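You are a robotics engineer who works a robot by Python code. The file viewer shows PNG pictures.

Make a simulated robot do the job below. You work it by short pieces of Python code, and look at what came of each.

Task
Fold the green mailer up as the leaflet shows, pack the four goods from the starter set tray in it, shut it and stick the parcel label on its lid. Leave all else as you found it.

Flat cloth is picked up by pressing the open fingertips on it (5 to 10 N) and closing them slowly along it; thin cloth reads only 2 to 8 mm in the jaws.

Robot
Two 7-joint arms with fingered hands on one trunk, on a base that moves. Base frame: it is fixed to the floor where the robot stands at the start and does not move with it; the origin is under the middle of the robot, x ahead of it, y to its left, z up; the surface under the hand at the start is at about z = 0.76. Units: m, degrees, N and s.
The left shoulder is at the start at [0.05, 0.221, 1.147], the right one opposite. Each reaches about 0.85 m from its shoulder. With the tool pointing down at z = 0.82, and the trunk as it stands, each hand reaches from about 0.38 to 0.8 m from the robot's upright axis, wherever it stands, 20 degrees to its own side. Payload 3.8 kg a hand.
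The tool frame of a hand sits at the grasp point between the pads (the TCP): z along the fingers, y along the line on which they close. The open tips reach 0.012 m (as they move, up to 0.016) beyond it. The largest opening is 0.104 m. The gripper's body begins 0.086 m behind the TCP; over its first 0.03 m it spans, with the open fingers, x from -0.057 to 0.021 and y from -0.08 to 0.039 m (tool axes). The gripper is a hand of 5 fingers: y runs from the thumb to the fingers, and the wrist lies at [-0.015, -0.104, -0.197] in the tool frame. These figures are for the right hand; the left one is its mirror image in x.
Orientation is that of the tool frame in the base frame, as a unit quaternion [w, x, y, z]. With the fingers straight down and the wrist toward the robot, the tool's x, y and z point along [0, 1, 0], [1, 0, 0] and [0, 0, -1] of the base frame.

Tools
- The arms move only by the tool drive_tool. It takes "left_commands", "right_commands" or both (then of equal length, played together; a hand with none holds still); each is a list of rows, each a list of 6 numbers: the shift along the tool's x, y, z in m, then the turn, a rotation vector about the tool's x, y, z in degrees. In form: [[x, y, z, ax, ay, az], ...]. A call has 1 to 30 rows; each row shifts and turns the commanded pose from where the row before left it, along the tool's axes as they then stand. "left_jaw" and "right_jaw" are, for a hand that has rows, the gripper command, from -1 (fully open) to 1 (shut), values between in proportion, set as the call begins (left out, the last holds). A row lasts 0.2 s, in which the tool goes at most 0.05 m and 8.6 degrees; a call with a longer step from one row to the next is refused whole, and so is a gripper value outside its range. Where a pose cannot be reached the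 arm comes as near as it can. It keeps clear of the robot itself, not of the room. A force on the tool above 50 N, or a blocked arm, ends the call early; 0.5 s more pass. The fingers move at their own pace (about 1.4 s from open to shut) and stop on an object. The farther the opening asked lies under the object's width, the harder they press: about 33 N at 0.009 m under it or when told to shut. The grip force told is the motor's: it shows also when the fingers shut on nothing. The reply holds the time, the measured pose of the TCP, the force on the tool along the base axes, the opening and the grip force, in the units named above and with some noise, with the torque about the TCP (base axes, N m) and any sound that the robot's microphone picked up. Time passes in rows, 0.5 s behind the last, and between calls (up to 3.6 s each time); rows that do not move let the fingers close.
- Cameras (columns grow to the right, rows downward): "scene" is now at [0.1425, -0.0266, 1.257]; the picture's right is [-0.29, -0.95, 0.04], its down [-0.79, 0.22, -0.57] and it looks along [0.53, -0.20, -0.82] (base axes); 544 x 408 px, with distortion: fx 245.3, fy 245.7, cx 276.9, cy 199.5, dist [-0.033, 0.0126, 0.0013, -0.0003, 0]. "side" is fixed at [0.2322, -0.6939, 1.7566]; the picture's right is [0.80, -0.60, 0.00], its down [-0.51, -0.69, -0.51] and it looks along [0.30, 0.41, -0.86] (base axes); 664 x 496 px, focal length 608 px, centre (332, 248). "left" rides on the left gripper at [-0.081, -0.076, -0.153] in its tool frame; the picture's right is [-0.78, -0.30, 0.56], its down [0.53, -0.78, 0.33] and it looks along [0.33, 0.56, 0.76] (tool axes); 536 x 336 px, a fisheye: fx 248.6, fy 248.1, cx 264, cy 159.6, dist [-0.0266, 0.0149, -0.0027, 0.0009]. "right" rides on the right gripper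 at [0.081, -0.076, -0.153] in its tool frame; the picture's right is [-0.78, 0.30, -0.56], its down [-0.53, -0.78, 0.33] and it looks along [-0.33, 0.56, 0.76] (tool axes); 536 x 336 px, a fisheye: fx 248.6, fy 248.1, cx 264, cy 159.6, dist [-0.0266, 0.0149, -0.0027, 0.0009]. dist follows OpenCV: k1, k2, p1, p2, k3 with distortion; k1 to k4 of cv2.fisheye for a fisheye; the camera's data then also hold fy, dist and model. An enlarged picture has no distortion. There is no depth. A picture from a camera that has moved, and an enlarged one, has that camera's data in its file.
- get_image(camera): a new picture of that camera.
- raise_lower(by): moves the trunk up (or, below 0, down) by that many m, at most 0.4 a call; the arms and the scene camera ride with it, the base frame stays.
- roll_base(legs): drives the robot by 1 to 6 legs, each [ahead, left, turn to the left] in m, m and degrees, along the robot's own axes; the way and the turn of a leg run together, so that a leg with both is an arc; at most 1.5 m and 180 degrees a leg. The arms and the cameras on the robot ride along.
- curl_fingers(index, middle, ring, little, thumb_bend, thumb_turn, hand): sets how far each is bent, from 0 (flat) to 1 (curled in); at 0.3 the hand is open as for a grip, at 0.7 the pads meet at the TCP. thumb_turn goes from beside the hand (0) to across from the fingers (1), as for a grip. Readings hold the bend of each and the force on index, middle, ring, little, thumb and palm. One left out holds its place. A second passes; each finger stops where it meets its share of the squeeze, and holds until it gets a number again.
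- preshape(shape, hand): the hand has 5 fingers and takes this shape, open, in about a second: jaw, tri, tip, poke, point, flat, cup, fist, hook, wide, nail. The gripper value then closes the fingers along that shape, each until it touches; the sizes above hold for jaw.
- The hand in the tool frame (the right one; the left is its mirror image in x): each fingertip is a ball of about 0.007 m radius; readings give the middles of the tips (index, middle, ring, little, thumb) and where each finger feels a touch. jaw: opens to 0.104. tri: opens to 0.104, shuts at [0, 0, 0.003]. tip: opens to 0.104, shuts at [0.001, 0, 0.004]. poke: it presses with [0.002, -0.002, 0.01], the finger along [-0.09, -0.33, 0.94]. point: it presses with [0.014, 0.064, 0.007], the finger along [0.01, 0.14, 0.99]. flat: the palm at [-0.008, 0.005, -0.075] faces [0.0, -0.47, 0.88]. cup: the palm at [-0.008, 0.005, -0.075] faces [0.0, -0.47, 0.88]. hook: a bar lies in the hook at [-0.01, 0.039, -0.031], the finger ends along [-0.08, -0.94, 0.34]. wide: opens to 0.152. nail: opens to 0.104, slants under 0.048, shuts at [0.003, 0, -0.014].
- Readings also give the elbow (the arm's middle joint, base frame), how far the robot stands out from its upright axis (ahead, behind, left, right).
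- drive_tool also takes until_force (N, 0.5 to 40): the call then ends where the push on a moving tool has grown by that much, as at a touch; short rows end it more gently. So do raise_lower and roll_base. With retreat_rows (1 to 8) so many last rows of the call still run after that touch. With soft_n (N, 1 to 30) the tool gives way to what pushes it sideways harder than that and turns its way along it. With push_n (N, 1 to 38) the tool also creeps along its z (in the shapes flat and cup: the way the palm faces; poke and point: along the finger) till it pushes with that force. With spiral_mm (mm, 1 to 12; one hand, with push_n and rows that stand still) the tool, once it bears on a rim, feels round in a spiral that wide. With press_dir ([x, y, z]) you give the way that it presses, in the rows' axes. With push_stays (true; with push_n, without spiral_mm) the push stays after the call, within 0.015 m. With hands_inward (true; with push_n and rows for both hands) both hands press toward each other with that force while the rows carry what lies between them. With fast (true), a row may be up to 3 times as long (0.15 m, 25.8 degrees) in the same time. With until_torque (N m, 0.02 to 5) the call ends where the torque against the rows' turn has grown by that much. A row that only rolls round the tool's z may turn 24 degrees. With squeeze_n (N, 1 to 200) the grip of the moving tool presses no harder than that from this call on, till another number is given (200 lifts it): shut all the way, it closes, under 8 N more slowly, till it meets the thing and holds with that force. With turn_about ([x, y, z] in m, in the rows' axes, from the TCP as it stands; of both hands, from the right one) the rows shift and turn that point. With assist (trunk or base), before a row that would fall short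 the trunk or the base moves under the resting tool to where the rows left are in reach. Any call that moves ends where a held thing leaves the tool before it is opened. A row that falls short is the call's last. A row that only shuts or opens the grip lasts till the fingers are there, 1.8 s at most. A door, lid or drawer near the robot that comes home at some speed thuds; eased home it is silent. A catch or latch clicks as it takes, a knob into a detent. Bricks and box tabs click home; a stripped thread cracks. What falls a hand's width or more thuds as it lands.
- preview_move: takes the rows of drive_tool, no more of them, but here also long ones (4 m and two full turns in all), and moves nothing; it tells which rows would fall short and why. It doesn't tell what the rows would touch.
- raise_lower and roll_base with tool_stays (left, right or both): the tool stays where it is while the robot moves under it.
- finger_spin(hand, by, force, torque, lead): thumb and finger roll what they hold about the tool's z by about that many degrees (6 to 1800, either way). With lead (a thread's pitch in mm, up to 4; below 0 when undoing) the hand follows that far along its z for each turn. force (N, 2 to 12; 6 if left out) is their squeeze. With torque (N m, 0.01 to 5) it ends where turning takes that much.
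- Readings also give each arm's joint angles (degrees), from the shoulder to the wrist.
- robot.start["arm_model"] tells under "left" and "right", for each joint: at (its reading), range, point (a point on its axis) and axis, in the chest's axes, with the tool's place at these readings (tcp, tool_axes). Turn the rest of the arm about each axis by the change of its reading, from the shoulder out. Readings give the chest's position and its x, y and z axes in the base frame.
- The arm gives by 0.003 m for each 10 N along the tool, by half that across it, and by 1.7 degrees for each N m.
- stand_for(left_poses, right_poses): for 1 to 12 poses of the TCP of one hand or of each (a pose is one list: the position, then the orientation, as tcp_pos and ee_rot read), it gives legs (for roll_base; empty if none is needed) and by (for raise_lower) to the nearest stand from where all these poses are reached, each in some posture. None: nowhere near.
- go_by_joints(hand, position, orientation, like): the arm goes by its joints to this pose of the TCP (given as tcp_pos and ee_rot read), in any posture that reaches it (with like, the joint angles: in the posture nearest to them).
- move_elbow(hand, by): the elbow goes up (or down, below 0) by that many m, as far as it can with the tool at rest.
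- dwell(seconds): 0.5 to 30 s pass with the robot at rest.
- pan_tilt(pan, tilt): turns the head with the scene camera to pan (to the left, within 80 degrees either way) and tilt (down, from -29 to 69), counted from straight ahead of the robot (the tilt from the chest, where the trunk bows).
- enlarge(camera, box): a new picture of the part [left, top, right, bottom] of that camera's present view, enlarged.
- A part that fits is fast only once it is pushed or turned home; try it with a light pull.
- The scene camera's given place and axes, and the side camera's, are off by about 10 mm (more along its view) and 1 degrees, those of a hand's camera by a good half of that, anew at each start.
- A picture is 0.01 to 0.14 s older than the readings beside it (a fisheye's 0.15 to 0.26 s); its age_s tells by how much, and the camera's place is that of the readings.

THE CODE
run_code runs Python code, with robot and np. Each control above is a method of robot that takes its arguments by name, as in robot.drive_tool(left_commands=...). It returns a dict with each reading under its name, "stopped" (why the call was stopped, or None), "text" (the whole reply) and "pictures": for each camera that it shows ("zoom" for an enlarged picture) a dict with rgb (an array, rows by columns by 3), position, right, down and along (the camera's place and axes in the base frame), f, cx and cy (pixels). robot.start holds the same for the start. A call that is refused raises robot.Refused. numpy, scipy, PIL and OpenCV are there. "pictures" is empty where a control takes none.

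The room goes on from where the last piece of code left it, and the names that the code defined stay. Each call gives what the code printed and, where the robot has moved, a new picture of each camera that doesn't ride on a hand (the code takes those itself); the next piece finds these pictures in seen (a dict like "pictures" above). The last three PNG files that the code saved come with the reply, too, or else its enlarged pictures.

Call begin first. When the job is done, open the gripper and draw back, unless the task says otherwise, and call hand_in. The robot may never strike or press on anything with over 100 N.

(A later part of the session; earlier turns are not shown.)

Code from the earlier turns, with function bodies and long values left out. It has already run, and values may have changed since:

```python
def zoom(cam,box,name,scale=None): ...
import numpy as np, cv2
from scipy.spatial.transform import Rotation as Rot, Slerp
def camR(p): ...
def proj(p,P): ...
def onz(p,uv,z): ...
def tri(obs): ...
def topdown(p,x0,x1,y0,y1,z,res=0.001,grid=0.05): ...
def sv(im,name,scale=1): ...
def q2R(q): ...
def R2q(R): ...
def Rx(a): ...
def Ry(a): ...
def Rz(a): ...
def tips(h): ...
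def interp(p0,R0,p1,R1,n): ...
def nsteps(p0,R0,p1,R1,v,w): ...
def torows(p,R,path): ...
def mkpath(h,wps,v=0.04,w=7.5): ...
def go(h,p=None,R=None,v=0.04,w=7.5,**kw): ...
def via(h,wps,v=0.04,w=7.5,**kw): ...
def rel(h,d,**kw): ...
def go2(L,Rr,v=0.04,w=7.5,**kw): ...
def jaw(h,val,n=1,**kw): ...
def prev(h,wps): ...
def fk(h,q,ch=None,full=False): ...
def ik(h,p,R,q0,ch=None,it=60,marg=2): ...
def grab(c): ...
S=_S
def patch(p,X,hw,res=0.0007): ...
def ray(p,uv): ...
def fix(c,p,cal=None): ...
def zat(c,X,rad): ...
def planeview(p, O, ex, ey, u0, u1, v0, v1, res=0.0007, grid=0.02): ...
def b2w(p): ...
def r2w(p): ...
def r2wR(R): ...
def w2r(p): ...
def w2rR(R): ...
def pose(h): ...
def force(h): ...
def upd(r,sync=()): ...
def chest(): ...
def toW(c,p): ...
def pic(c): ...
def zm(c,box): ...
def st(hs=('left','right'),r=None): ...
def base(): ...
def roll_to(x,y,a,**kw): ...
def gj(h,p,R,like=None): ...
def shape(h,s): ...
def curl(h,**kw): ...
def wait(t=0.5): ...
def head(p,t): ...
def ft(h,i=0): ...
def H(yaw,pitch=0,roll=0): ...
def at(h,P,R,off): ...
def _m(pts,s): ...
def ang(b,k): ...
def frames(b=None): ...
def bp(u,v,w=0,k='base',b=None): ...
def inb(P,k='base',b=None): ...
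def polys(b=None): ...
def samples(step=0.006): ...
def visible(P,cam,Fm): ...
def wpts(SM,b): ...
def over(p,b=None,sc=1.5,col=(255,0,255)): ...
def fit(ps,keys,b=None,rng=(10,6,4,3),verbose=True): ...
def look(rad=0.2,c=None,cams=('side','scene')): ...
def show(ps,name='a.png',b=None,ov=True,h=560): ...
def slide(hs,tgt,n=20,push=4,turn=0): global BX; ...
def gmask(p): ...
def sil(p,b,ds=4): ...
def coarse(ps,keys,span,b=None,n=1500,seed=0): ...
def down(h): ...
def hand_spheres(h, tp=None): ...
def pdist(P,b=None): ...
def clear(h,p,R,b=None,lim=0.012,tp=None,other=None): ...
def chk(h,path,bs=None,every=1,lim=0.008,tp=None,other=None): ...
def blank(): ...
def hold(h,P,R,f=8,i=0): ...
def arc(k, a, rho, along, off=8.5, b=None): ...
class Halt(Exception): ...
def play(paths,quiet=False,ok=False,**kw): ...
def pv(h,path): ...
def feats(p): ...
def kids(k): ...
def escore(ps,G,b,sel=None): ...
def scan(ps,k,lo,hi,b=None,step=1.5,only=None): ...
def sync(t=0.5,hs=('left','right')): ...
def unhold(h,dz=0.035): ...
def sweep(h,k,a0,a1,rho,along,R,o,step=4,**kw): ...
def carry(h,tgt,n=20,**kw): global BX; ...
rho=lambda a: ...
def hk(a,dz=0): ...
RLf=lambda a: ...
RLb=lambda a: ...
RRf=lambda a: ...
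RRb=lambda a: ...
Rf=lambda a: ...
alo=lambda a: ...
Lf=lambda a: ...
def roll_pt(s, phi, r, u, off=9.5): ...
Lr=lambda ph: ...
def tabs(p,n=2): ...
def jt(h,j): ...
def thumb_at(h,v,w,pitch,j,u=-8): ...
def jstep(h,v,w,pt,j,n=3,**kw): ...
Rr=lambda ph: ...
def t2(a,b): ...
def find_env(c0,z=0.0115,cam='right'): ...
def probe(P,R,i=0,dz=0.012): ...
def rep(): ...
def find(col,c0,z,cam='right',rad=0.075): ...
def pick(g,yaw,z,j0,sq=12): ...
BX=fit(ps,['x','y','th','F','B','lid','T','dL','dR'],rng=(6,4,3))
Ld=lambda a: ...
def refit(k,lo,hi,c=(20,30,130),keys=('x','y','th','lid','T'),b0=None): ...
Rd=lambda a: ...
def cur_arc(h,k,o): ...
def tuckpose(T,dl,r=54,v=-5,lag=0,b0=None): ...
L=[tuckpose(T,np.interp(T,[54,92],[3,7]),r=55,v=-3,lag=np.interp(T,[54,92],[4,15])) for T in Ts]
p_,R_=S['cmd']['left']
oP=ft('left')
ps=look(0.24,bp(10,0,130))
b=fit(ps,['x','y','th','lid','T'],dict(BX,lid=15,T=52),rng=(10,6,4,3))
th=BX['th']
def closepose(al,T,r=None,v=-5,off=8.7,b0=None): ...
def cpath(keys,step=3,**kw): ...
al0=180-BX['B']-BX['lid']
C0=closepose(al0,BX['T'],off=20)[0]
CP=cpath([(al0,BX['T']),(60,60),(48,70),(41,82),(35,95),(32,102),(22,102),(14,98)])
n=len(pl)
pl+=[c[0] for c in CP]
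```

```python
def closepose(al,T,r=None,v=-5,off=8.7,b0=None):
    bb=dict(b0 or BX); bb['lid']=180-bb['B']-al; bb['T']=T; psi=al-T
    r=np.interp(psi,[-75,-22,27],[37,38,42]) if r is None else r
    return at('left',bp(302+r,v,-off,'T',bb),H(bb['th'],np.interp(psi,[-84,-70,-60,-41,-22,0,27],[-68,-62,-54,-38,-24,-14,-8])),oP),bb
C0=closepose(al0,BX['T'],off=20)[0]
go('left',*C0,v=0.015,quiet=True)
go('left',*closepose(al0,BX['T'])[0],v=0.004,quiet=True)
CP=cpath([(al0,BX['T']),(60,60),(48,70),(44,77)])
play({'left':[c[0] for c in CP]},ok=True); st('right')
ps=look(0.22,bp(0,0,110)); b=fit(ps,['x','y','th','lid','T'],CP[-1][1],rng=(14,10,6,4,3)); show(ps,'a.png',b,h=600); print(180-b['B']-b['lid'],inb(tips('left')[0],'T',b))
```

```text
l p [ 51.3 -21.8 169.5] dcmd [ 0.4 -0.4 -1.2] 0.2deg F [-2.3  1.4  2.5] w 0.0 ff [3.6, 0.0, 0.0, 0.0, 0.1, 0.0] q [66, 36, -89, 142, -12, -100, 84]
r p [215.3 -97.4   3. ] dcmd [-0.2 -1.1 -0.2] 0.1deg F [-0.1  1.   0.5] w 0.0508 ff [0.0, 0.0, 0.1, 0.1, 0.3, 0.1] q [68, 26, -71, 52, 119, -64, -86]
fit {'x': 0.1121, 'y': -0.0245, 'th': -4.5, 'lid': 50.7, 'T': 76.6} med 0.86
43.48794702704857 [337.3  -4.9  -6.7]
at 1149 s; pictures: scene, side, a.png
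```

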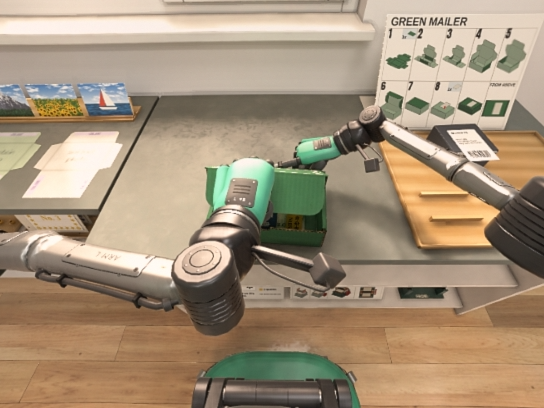

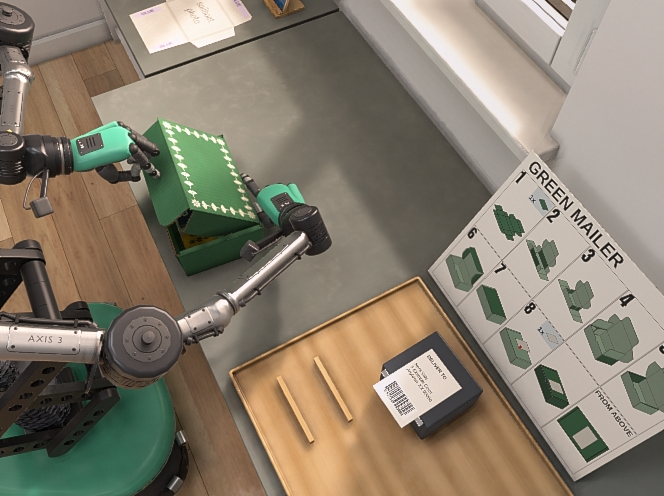

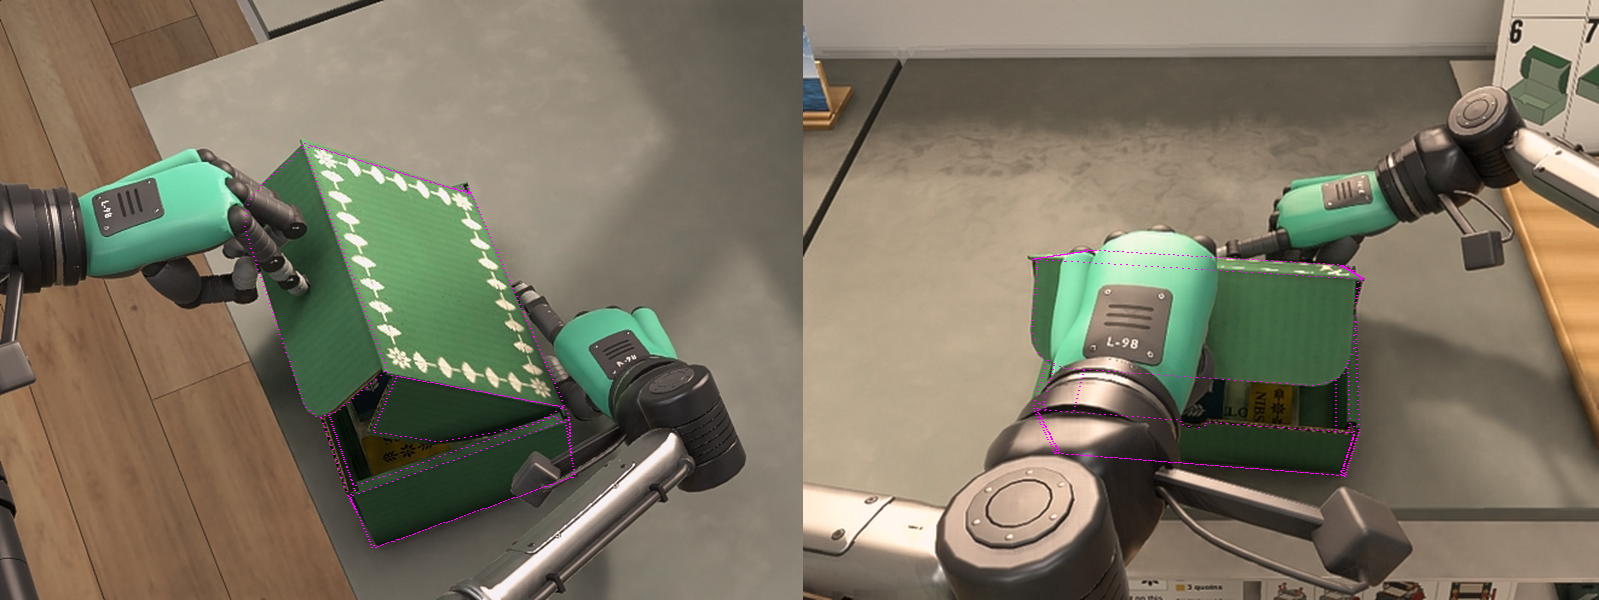

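```python
CP=cpath([(44,77),(41,83),(36,95),(33,102)],step=2.5)
play({'left':[c[0] for c in CP]},ok=True); wait(0.5); st()
ps=look(0.2,bp(0,0,90)); b=fit(ps,['x','y','th','lid','T'],dict(CP[-1][1],T=96),rng=(10,6,4,3)); b=fit(ps,['x','y','th','lid','T','B','F'],b,rng=(4,3)); show(ps,'a.png',b,h=700); print(180-b['B']-b['lid'],inb(tips('left')[0],'T',b))
print('edge',inb(bp(371,0,0,'T',b),'base',b),'wall top',inb(bp(-152,0,0,'F',b),'base',b))
```

```text
l p [ 45.  -20.4 129.1] dcmd [-1.8  0.6  0.2] 0.4deg F [-3.9  0.6  2.5] w 0.0 ff [4.7, 0.0, 0.1, 0.0, 0.0, 0.1] q [59, 34, -111, 127, -60, -100, 99]
l p [ 45.  -20.6 128.8] dcmd [-1.8  0.4 -0.1] 0.2deg F [-4.4  0.1  2.9] w 0.0 ff [5.0, 0.0, 0.0, 0.0, 0.0, 0.1] q [59, 34, -111, 127, -60, -100, 99]
r p [216.1 -97.3   5.5] dcmd [ 0.6 -0.9  2.3] 0.3deg F [ 2.6 -0.2  0. ] w 0.0509 ff [0.7, 0.0, 0.0, 0.0, 1.7, 0.0] q [68, 26, -71, 52, 119, -64, -86]
fit {'x': 0.1134, 'y': -0.0243, 'th': -5.0, 'lid': 62.1, 'T': 96.7} med 0.90
fit {'x': 0.1166, 'y': -0.0247, 'th': -5.0, 'lid': 59.5, 'T': 97.0, 'B': 88.4, 'F': 86.4} med 0.76
32.113582659038244 [337.1  -4.7  -7.2]
edge [-77.3  -0.   93. ] wall top [-81.3   0.   75.3]
at 1152 s; pictures: scene, side, a.png
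```

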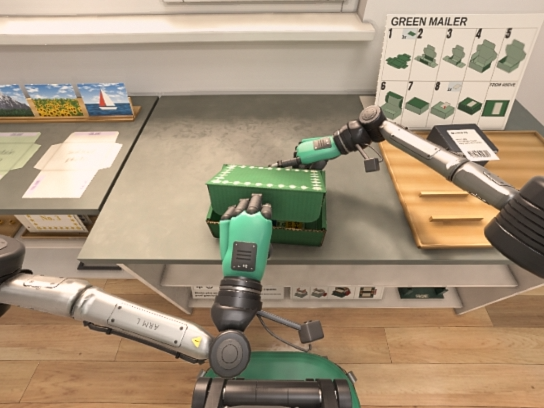

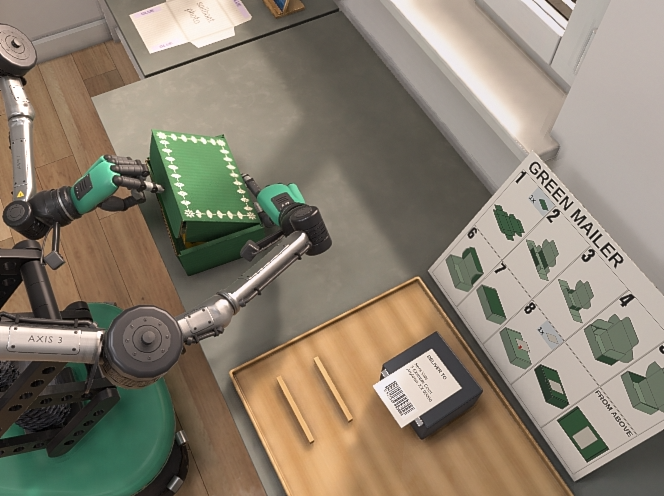

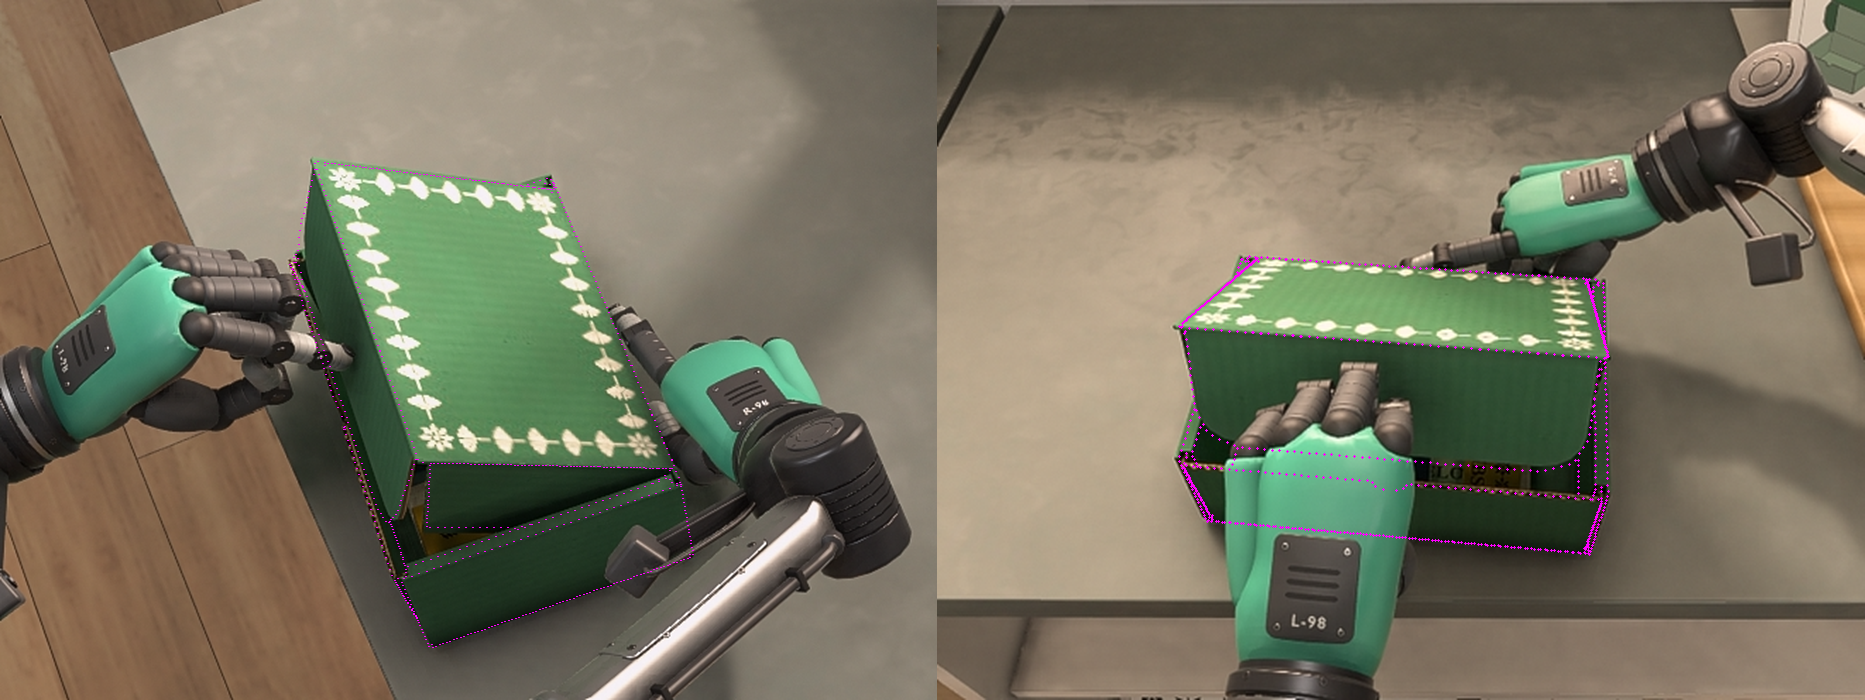

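```python
CP=cpath([(33,102),(31.5,106),(25,106)],step=1.3)
play({'left':[c[0] for c in CP]},ok=True); wait(0.5); st()
ps=look(0.17,bp(-20,0,80)); b=fit(ps,['x','y','th','lid','T'],dict(b,lid=b['lid']+8,T=100),rng=(8,6,4,3)); b=fit(ps,['x','y','th','lid','T','B','F'],b,rng=(4,3)); show(ps,'a.png',b,ov=False,h=700); print(180-b['B']-b['lid'],inb(tips('left')[0],'T',b))
print('edge',inb(bp(371,0,0,'T',b),'base',b),'wall top',inb(bp(-152,0,0,'F',b),'base',b))
sv(pic('left'),'b.png',2)
```

```text
l p [ 42.9 -20.9 105.5] dcmd [-0.7 -0.1 -1.2] 0.2deg F [-2.1  0.6  1.3] w 0.0 ff [2.1, 0.0, 0.0, 0.0, 0.0, 0.1] q [54, 33, -112, 119, -69, -100, 103]
l p [ 42.8 -21.  105.6] dcmd [-0.8 -0.3 -1.1] 0.1deg F [-1.9  0.7  1.2] w 0.0 ff [2.9, 0.1, 0.0, 0.1, 0.1, 0.1] q [54, 33, -112, 119, -69, -100, 103]
r p [216.3 -97.3   5.5] dcmd [ 0.8 -0.9  2.3] 0.3deg F [1.3 0.5 0.5] w 0.0507 ff [0.7, 0.0, 0.1, 0.0, 1.4, 0.1] q [68, 26, -71, 52, 119, -64, -86]
fit {'x': 0.1168, 'y': -0.025, 'th': -5.0, 'lid': 65.6, 'T': 96.7} med 0.82
fit {'x': 0.1168, 'y': -0.025, 'th': -5.0, 'lid': 65.5, 'T': 96.8, 'B': 88.4, 'F': 88.5} med 0.76
26.023585447644805 [350.1  -6.5  -6.8]
edge [-78.5   0.   76.4] wall top [-78.5  -0.   75.5]
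at 1155 s; pictures: scene, side, a.png, b.png
```

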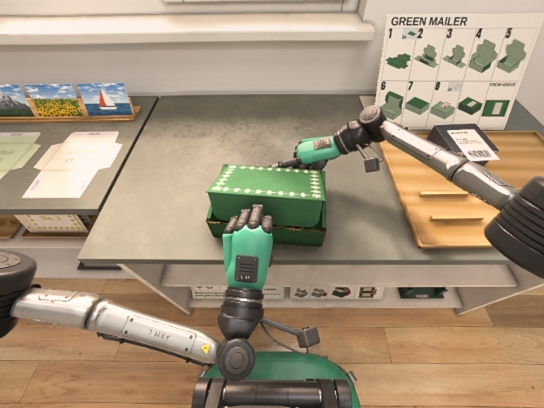

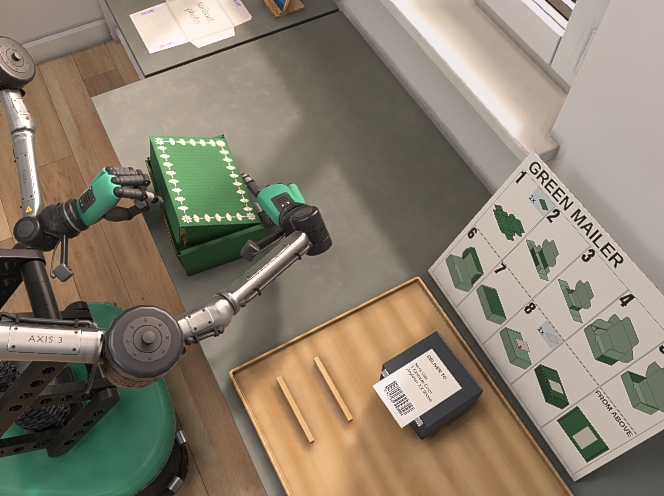

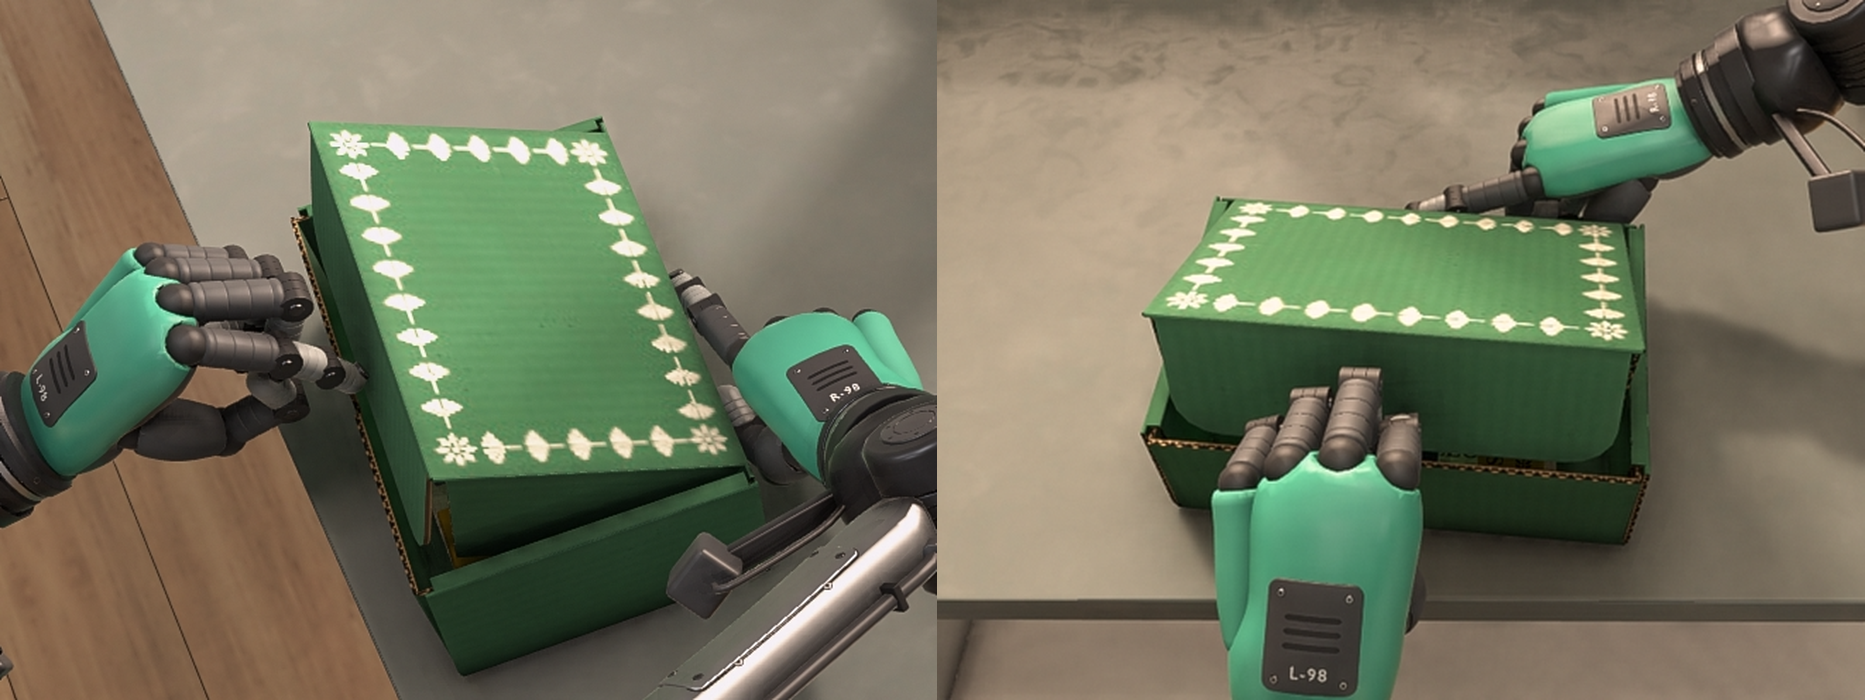

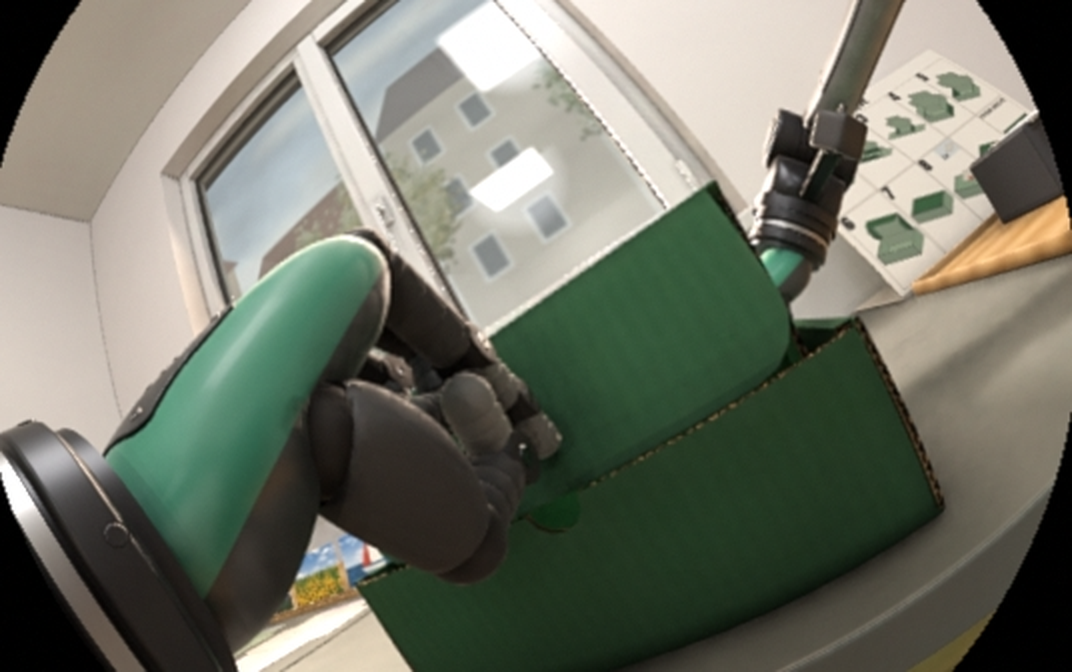

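```python
X=bp(-78,-70,80,b=b)
zs=[zat('side',X,0.06),zat('scene',X,0.06),zat('left',X,0.05)]
show(zs,'a.png',b,ov=False,h=480); show(zs,'b.png',b,ov=True,h=480)
X=bp(-78,95,80,b=b); zs2=[zat('side',X,0.06),zat('scene',X,0.06)]; show(zs2,'c.png',b,ov=True,h=480)
```

```text
at 1155 s; pictures: a.png, b.png, c.png
```

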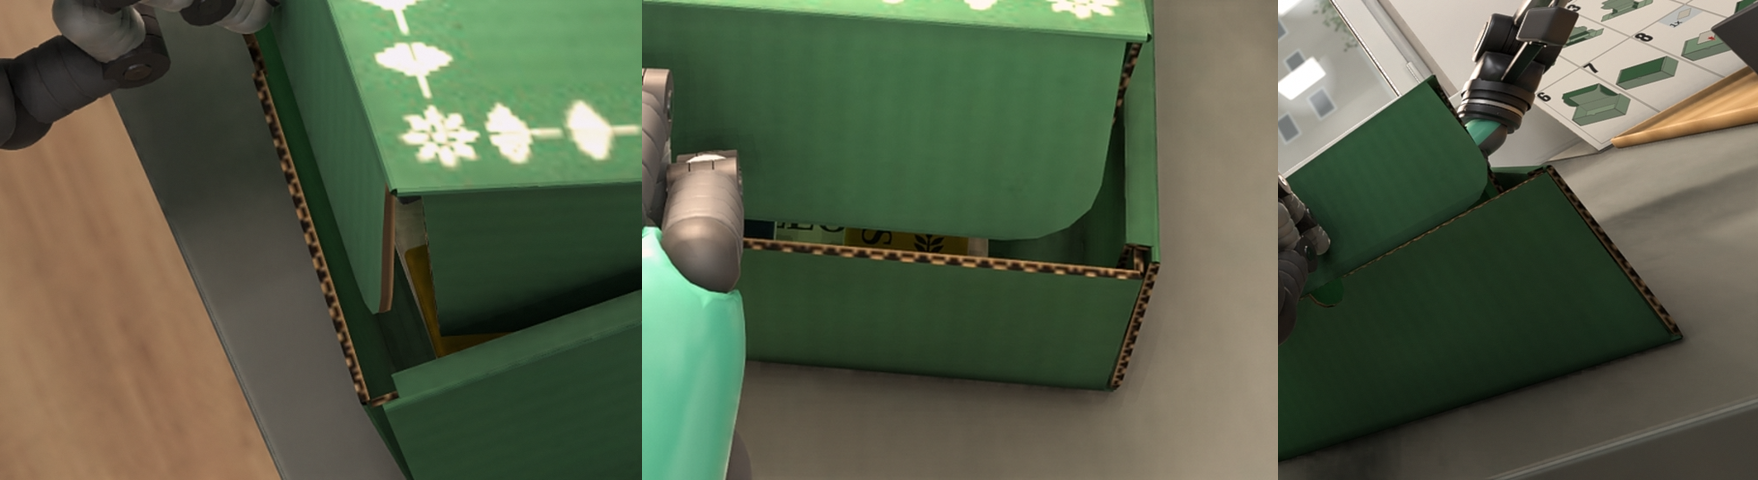

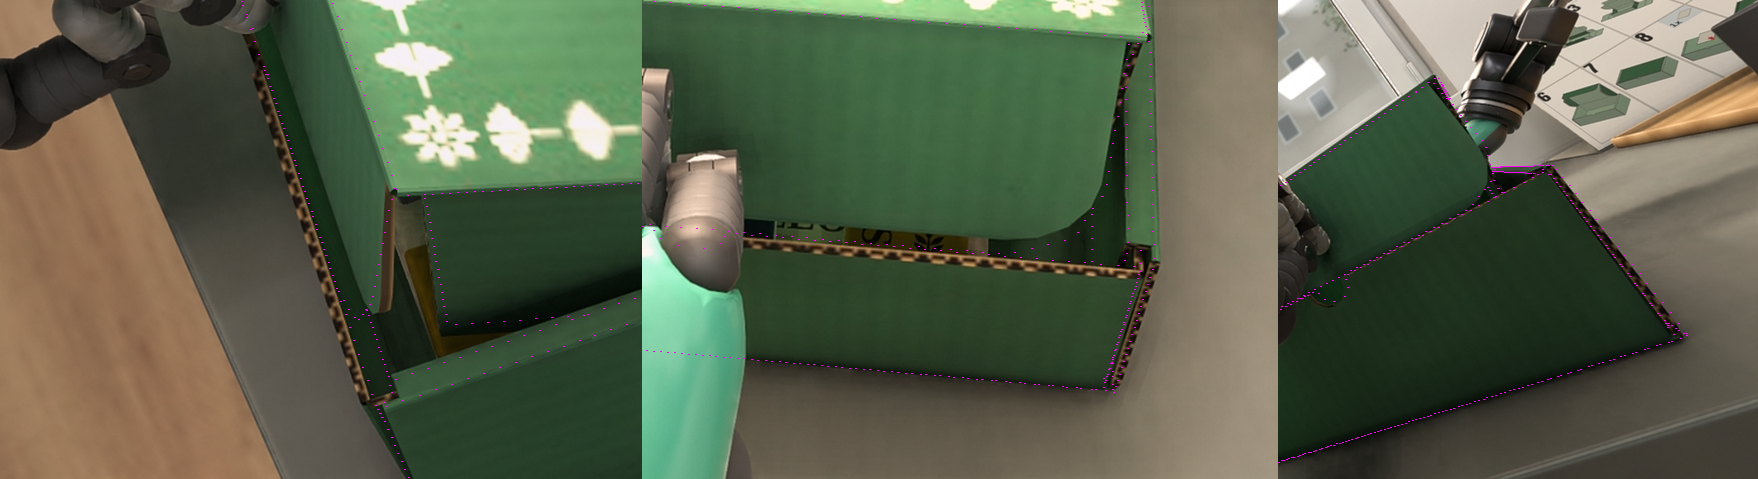

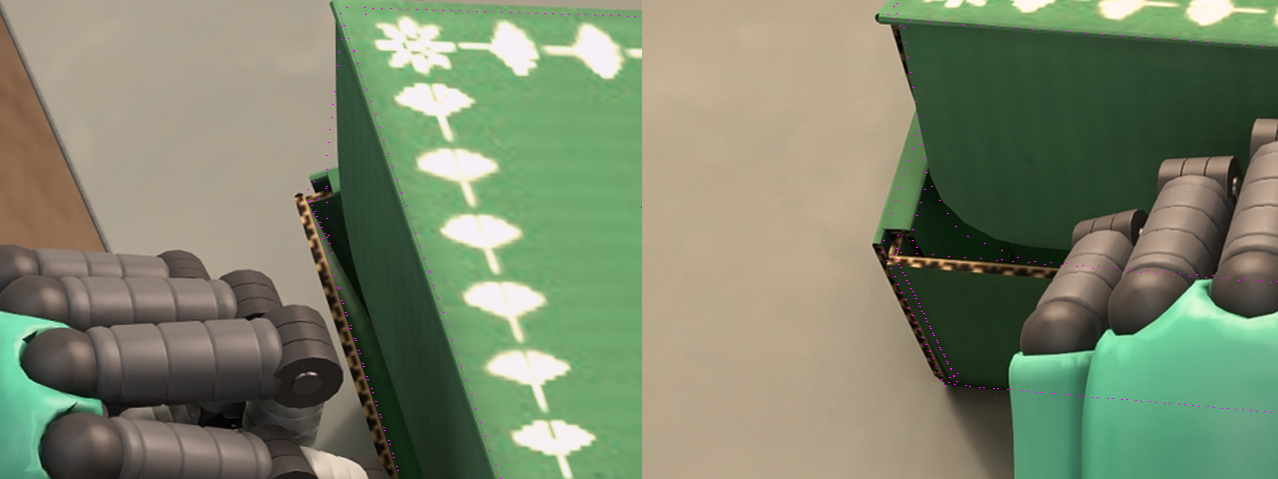

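```python
b=scan(ps+zs,'T',94,110,b,step=1,only=['T']); b=fit(ps+zs,['T','lid','B'],b,rng=(3,2)); print(180-b['B']-b['lid'],inb(tips('left')[0],'T',b),'edge',inb(bp(371,0,0,'T',b),'base',b))
hp_=bp(152.5,0,0,'B',b); ax_=Rz(b['th'])@np.array([0,-1.,0])
def about(P,deg): return hp_+Rot.from_rotvec(ax_*np.radians(deg)).apply(P-hp_)
p_,R_=S['cmd']['left']; tip_=p_+R_@oP; ub=Rz(b['th'])@np.array([1.,0,0])
pl=[at('left',about(tip_,d)+ub*0.002*min(1,d/2),R_,oP) for d in np.linspace(0.6,6,10)]
print(pl[-1][0])
play({'left':pl},ok=True); wait(0.5); st()
X=bp(-78,-70,80,b=b); zs=[zat('side',X,0.07),zat('scene',X,0.07)]; ps=look(0.17,bp(-20,0,80))
b=fit(ps+zs,['x','y','th','lid','T'],dict(b,lid=b['lid']+5),rng=(6,4,3)); show(zs,'a.png',b,ov=True,h=600); print(180-b['B']-b['lid'],inb(tips('left')[0],'T',b),'edge',inb(bp(371,0,0,'T',b),'base',b))
```

```text
fit {'T': 102.1, 'lid': 63.9, 'B': 89.6} med 0.50
26.59068259092745 [350.5  -6.5  -9.6] edge [-73.9   0.   76.1]
[ 0.0435 -0.0207  0.0911]
l p [ 43.1 -20.3  89. ] dcmd [-0.4  0.4 -2.1] 0.3deg F [-2.2  0.3  1.3] w 0.0 ff [2.7, 0.1, 0.0, 0.0, 0.0, 0.0] q [53, 32, -112, 116, -70, -99, 105]
l p [ 43.  -20.4  88.9] dcmd [-0.5  0.3 -2.2] 0.3deg F [-3.3 -1.4  1.8] w 0.0 ff [2.9, 0.1, 0.0, 0.0, 0.0, 0.0] q [53, 32, -112, 116, -70, -99, 105]
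r p [216.3 -97.3   5.5] dcmd [ 0.8 -0.9  2.3] 0.3deg F [2.5 0.2 0.5] w 0.0507 ff [0.6, 0.0, 0.0, 0.1, 1.4, 0.0] q [68, 26, -71, 52, 119, -64, -86]
fit {'x': 0.1167, 'y': -0.0251, 'th': -5.1, 'lid': 65.2, 'T': 98.1} med 0.75
25.206081739057126 [359.5  -4.3   2.7] edge [-78.5  -0.   73.7]
at 1159 s; pictures: scene, side, a.png
```

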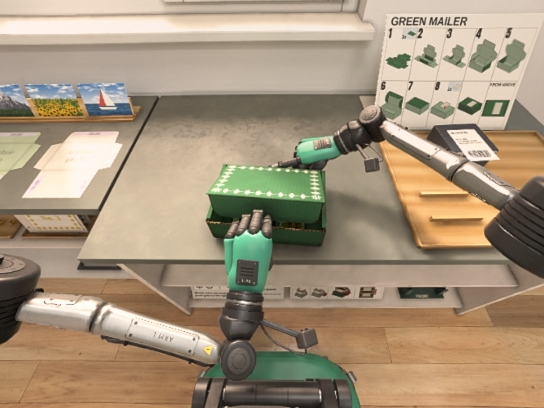

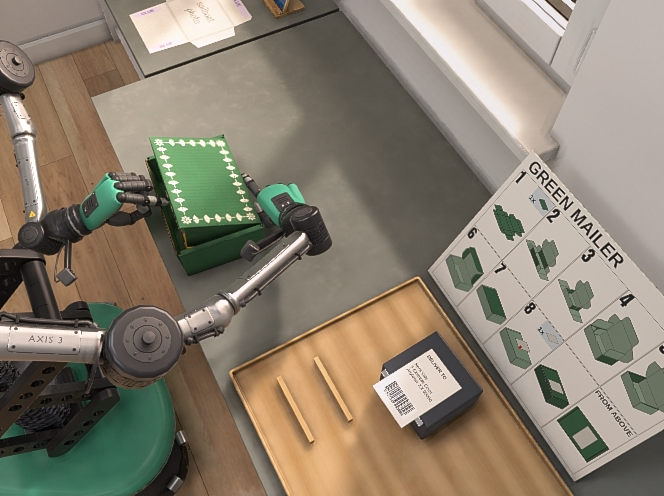

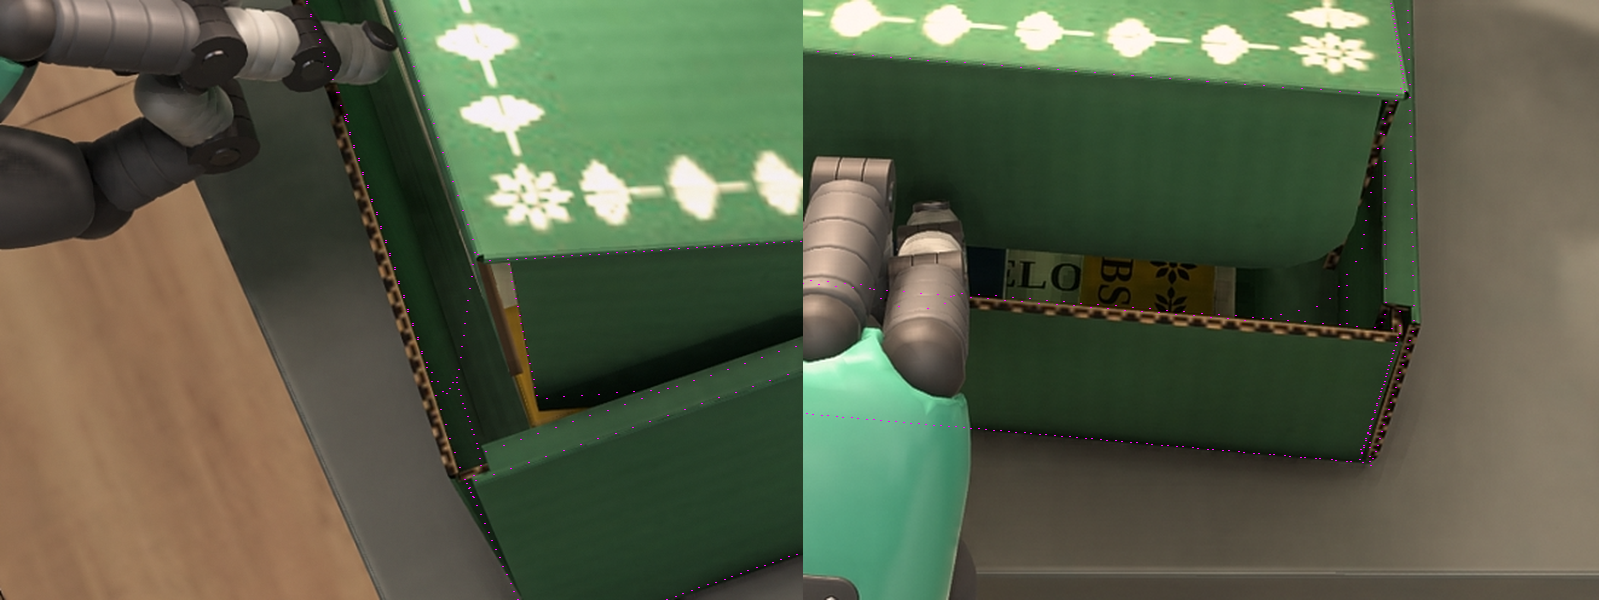

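```python
BX.update({k:b[k] for k in ('x','y','th','F')}); BX['B']=89; th=BX['th']
CP=cpath([(27,106),(32,98),(42,86),(56,76),(70,70)],r=54,step=3)
play({'left':mkpath('left',[CP[0][0]],v=0.004)+[c[0] for c in CP[1:]]},ok=True)
go('left',*closepose(72,68,r=54,off=45)[0],v=0.015)
ps=look(0.22,bp(0,0,110)); b=dict(BX,lid=24,T=68); b=scan(ps,'lid',5,50,b,only=['lid','dL','dR']); b=scan(ps,'T',45,95,b,only=['T']); b=fit(ps,['x','y','th','lid','T','B'],b,rng=(6,4,3)); show(ps,'a.png',b,h=600); print(180-b['B']-b['lid'])
```

```text
l p [ 43.6 -21.7 166.5] dcmd [-44.9   3.9 -63.4] 19.2deg F [-1.  -0.1 -0.3] w 0.0 ff [0.0, 0.0, 0.0, 0.1, 0.0, 0.0] q [59, 36, -87, 142, -17, -100, 81]
  !! ['stopped in row 13 (right hand): the held thing left the tool; the commanded pose is now the measured one']
l p [ 95.7 -26.7 268. ] dcmd [-1.1 -0.4 -3.6] 0.2deg F [ 0.7 -0.1 -1.2] w 0.0 ff [0.0, 0.0, 0.0, 0.1, 0.0, 0.1] q [71, 25, -56, 129, 28, -109, 65]
fit {'x': 0.1159, 'y': -0.0247, 'th': -5.0, 'lid': 49.2, 'T': 81.9, 'B': 88.8} med 0.78
42.034994688685245
at 1164 s; pictures: scene, side, a.png
```

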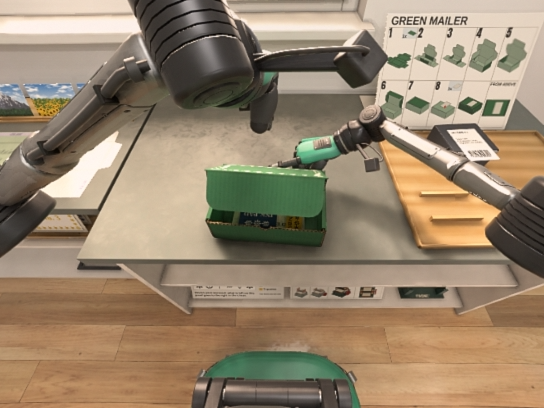

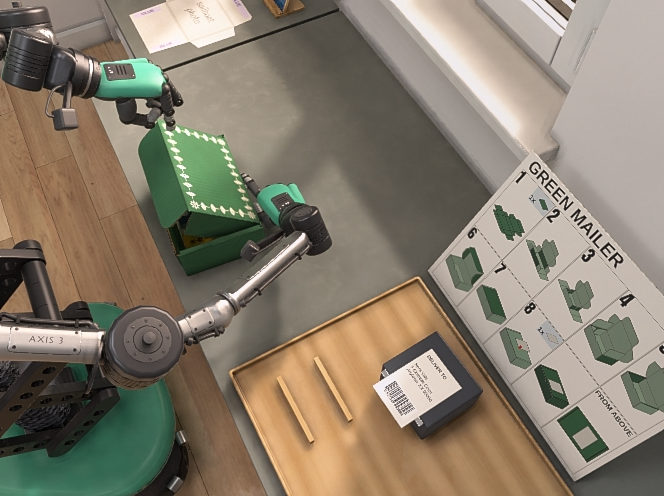

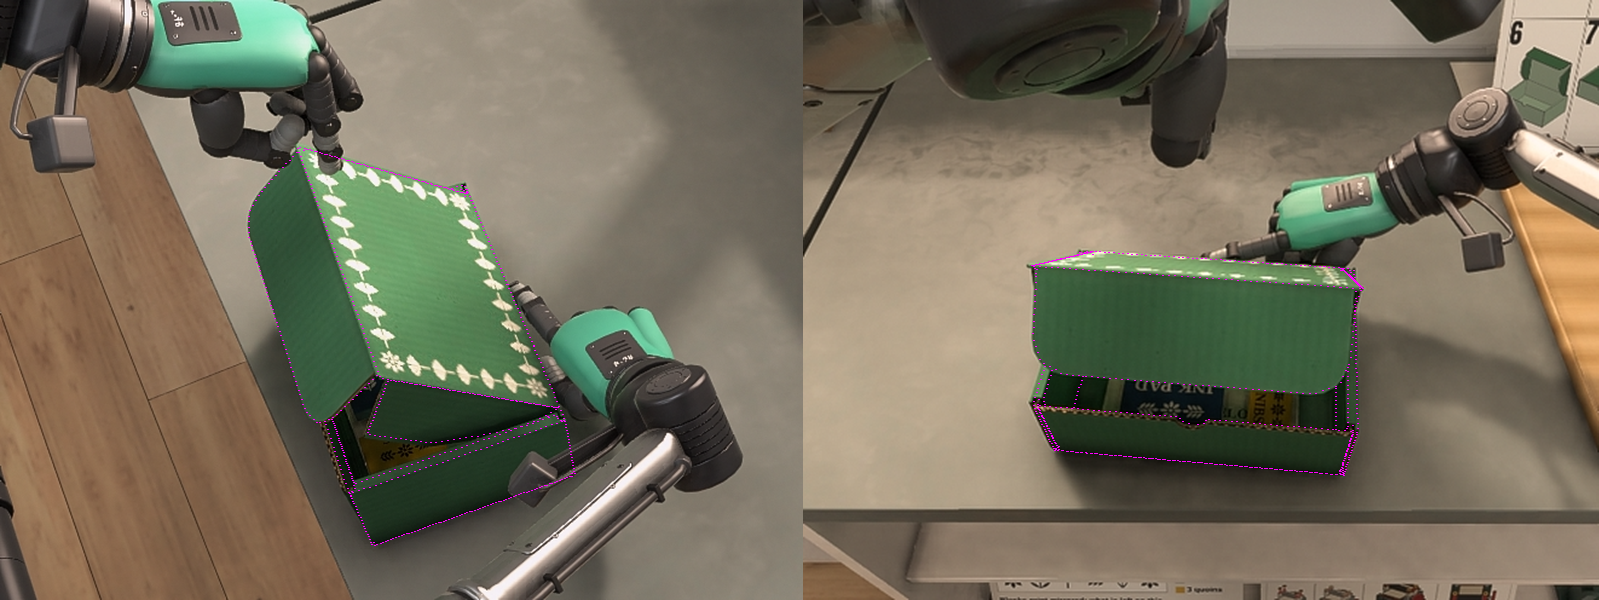

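```python
BX.update(b); th=BX['th']; S['cmd']['right']=pose('right')
shape('left','jaw'); jaw('left',0.05,5,quiet=True); wait(0.5); TP=np.array(S['r']['left_fingertips']); print(TP)
oT=TP[4]; oF=TP[1]
def cl2(al,T,r=36,v=-10,off=8.5,lift=0):
    bb=dict(BX); bb['lid']=180-bb['B']-al; bb['T']=T
    A=bp(302+r,v,-off,'T',bb)
    # the pitch at which the fingers just touch the lid, but never less than 14 degrees
    best=None
    for pt in np.arange(0,45,0.25):
        R=H(th,-pt); p=A-R@oT
        if -inb(p+R@oF,'lid',bb)[2]>=8.5+lift: best=pt; break
    pt=max(best,12); R=H(th,-pt)
    return (A-R@oT,R),bb,pt
keys=[(42,82),(37,90),(32,99),(29,101),(24,101),(19,100)]
out=[]
for (a0,t0),(a1,t1) in zip(keys[:-1],keys[1:]):
    for i in range(1,4): out.append(cl2(a0+(a1-a0)*i/3,t0+(t1-t0)*i/3,r=np.interp(a0+(a1-a0)*i/3,[28,42],[35,38])))
print([o[2] for o in out])
C0=cl2(42,82,r=38,off=20)[0]
pl=mkpath('left',[C0]); n=len(pl); pl+=[o[0] for o in out]
chk('left',pl,[BX]*n+[o[1] for o in out],every=2,lim=0.006); pv('left',pl)
```

```text
[[-0.0067  0.0319  0.0037]
 [ 0.0115  0.0318  0.0049]
 [ 0.0269  0.0329  0.0011]
 [ 0.0423  0.0344 -0.0112]
 [-0.0005 -0.0323  0.0033]]
[12, 12, 12, 12, np.float64(13.0), np.float64(14.25), np.float64(15.25), np.float64(16.0), np.float64(16.75), np.float64(18.0), np.float64(19.75), np.float64(21.5), np.float64(23.0), np.float64(24.75), np.float64(26.25)]
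0 {}  
2 {}  
4 {'lid:f0': 4, 'lid:f1': 4, 'T:thumb': -1}  
6 {'lid:f0': 2, 'lid:f2': 4, 'lid:f1': 1, 'T:thumb': -1}  
8 {'lid:f0': 1, 'lid:f2': 4, 'lid:f1': 0, 'T:thumb': -1}  
10 {'lid:f0': 1, 'lid:f2': 4, 'lid:f1': 0, 'T:thumb': -1}  
12 {'lid:f0': 1, 'lid:f2': 4, 'lid:f1': 0, 'T:thumb': -1}  
14 {'lid:f0': 1, 'lid:f2': 4, 'lid:f1': 0, 'T:thumb': -1}  
16 {'lid:f0': 1, 'lid:f2': 4, 'lid:f1': 0, 'T:thumb': -1}  
17 {'lid:f0': 1, 'lid:f2': 4, 'lid:f1': 0, 'T:thumb': -1}  
left ['every row is in reach']
at 1168 s; pictures: scene, side
```

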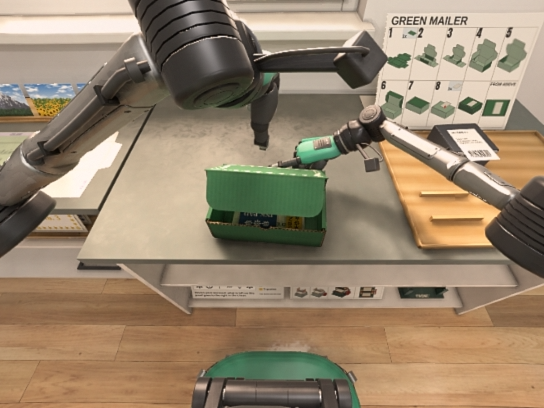

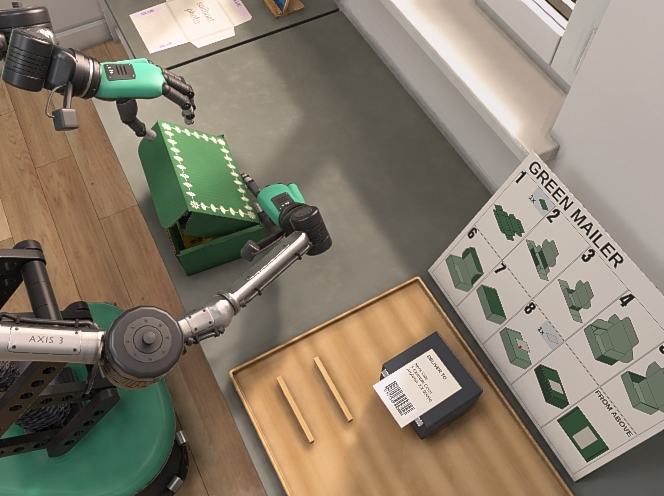

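```python
go('left',*C0,v=0.02,quiet=True)
go('left',*cl2(42,82,r=38)[0],v=0.004,quiet=True)
play({'left':[o[0] for o in out[:9]]},ok=True); wait(0.5); st()
def lk(b0):
    X=bp(-78,-70,80); zs=[zat('side',X,0.07),zat('scene',X,0.07)]; ps=look(0.17,bp(-20,0,80))
    b=scan(ps+zs,'lid',b0['lid']-8,b0['lid']+8,b0,step=1,only=['lid','dR']); b=scan(ps+zs,'T',b0['T']-12,b0['T']+12,b,step=1,only=['T'])
    b=fit(ps+zs,['x','y','th','lid','T','B','F'],b,rng=(4,3,2)); show(ps,'a.png',b,ov=False,h=500); show(zs,'b.png',b,ov=True,h=500)
    print('alpha',180-b['B']-b['lid'],'thumb',inb(tips('left')[4],'T',b),'mid',inb(tips('left')[1],'lid',b),'edge',inb(bp(371,0,0,'T',b),'base',b),'wall',inb(bp(-152,0,0,'F',b),'base',b)); return b
b=lk(out[8][1])
```

```text
l p [ 72.1 -28.9 129.7] dcmd [-1.5  1.6 -1.9] 0.3deg F [-3.  -1.1  1.4] w 0.0495 ff [0.1, 0.2, 0.0, 0.1, 2.0, 0.0] q [56, 32, -74, 132, 4, -95, 74]
l p [ 71.8 -29.1 129.6] dcmd [-1.8  1.5 -2. ] 0.3deg F [-2.2  0.2  2. ] w 0.0493 ff [0.1, 0.0, 0.1, 0.0, 2.1, 0.0] q [56, 32, -74, 132, 4, -95, 74]
r p [216.1 -97.2   5.3] dcmd [-0.2 -0.   0.2] 0.1deg F [ 1.2 -0.3 -0.4] w 0.0508 ff [0.1, 0.1, 0.0, 0.1, 0.8, 0.0] q [68, 26, -71, 52, 119, -64, -85]
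fit {'x': 0.116, 'y': -0.0246, 'th': -5.4, 'lid': 63.5, 'T': 95.2, 'B': 88.4, 'F': 88.3} med 0.50
alpha 28.062914383826232 thumb [338.8  -9.   -8.2] mid [258.9   3.   -7.4] edge [-80.1  -0.   82.7] wall [-78.7   0.   75.5]
at 1173 s; pictures: scene, side, a.png, b.png
```

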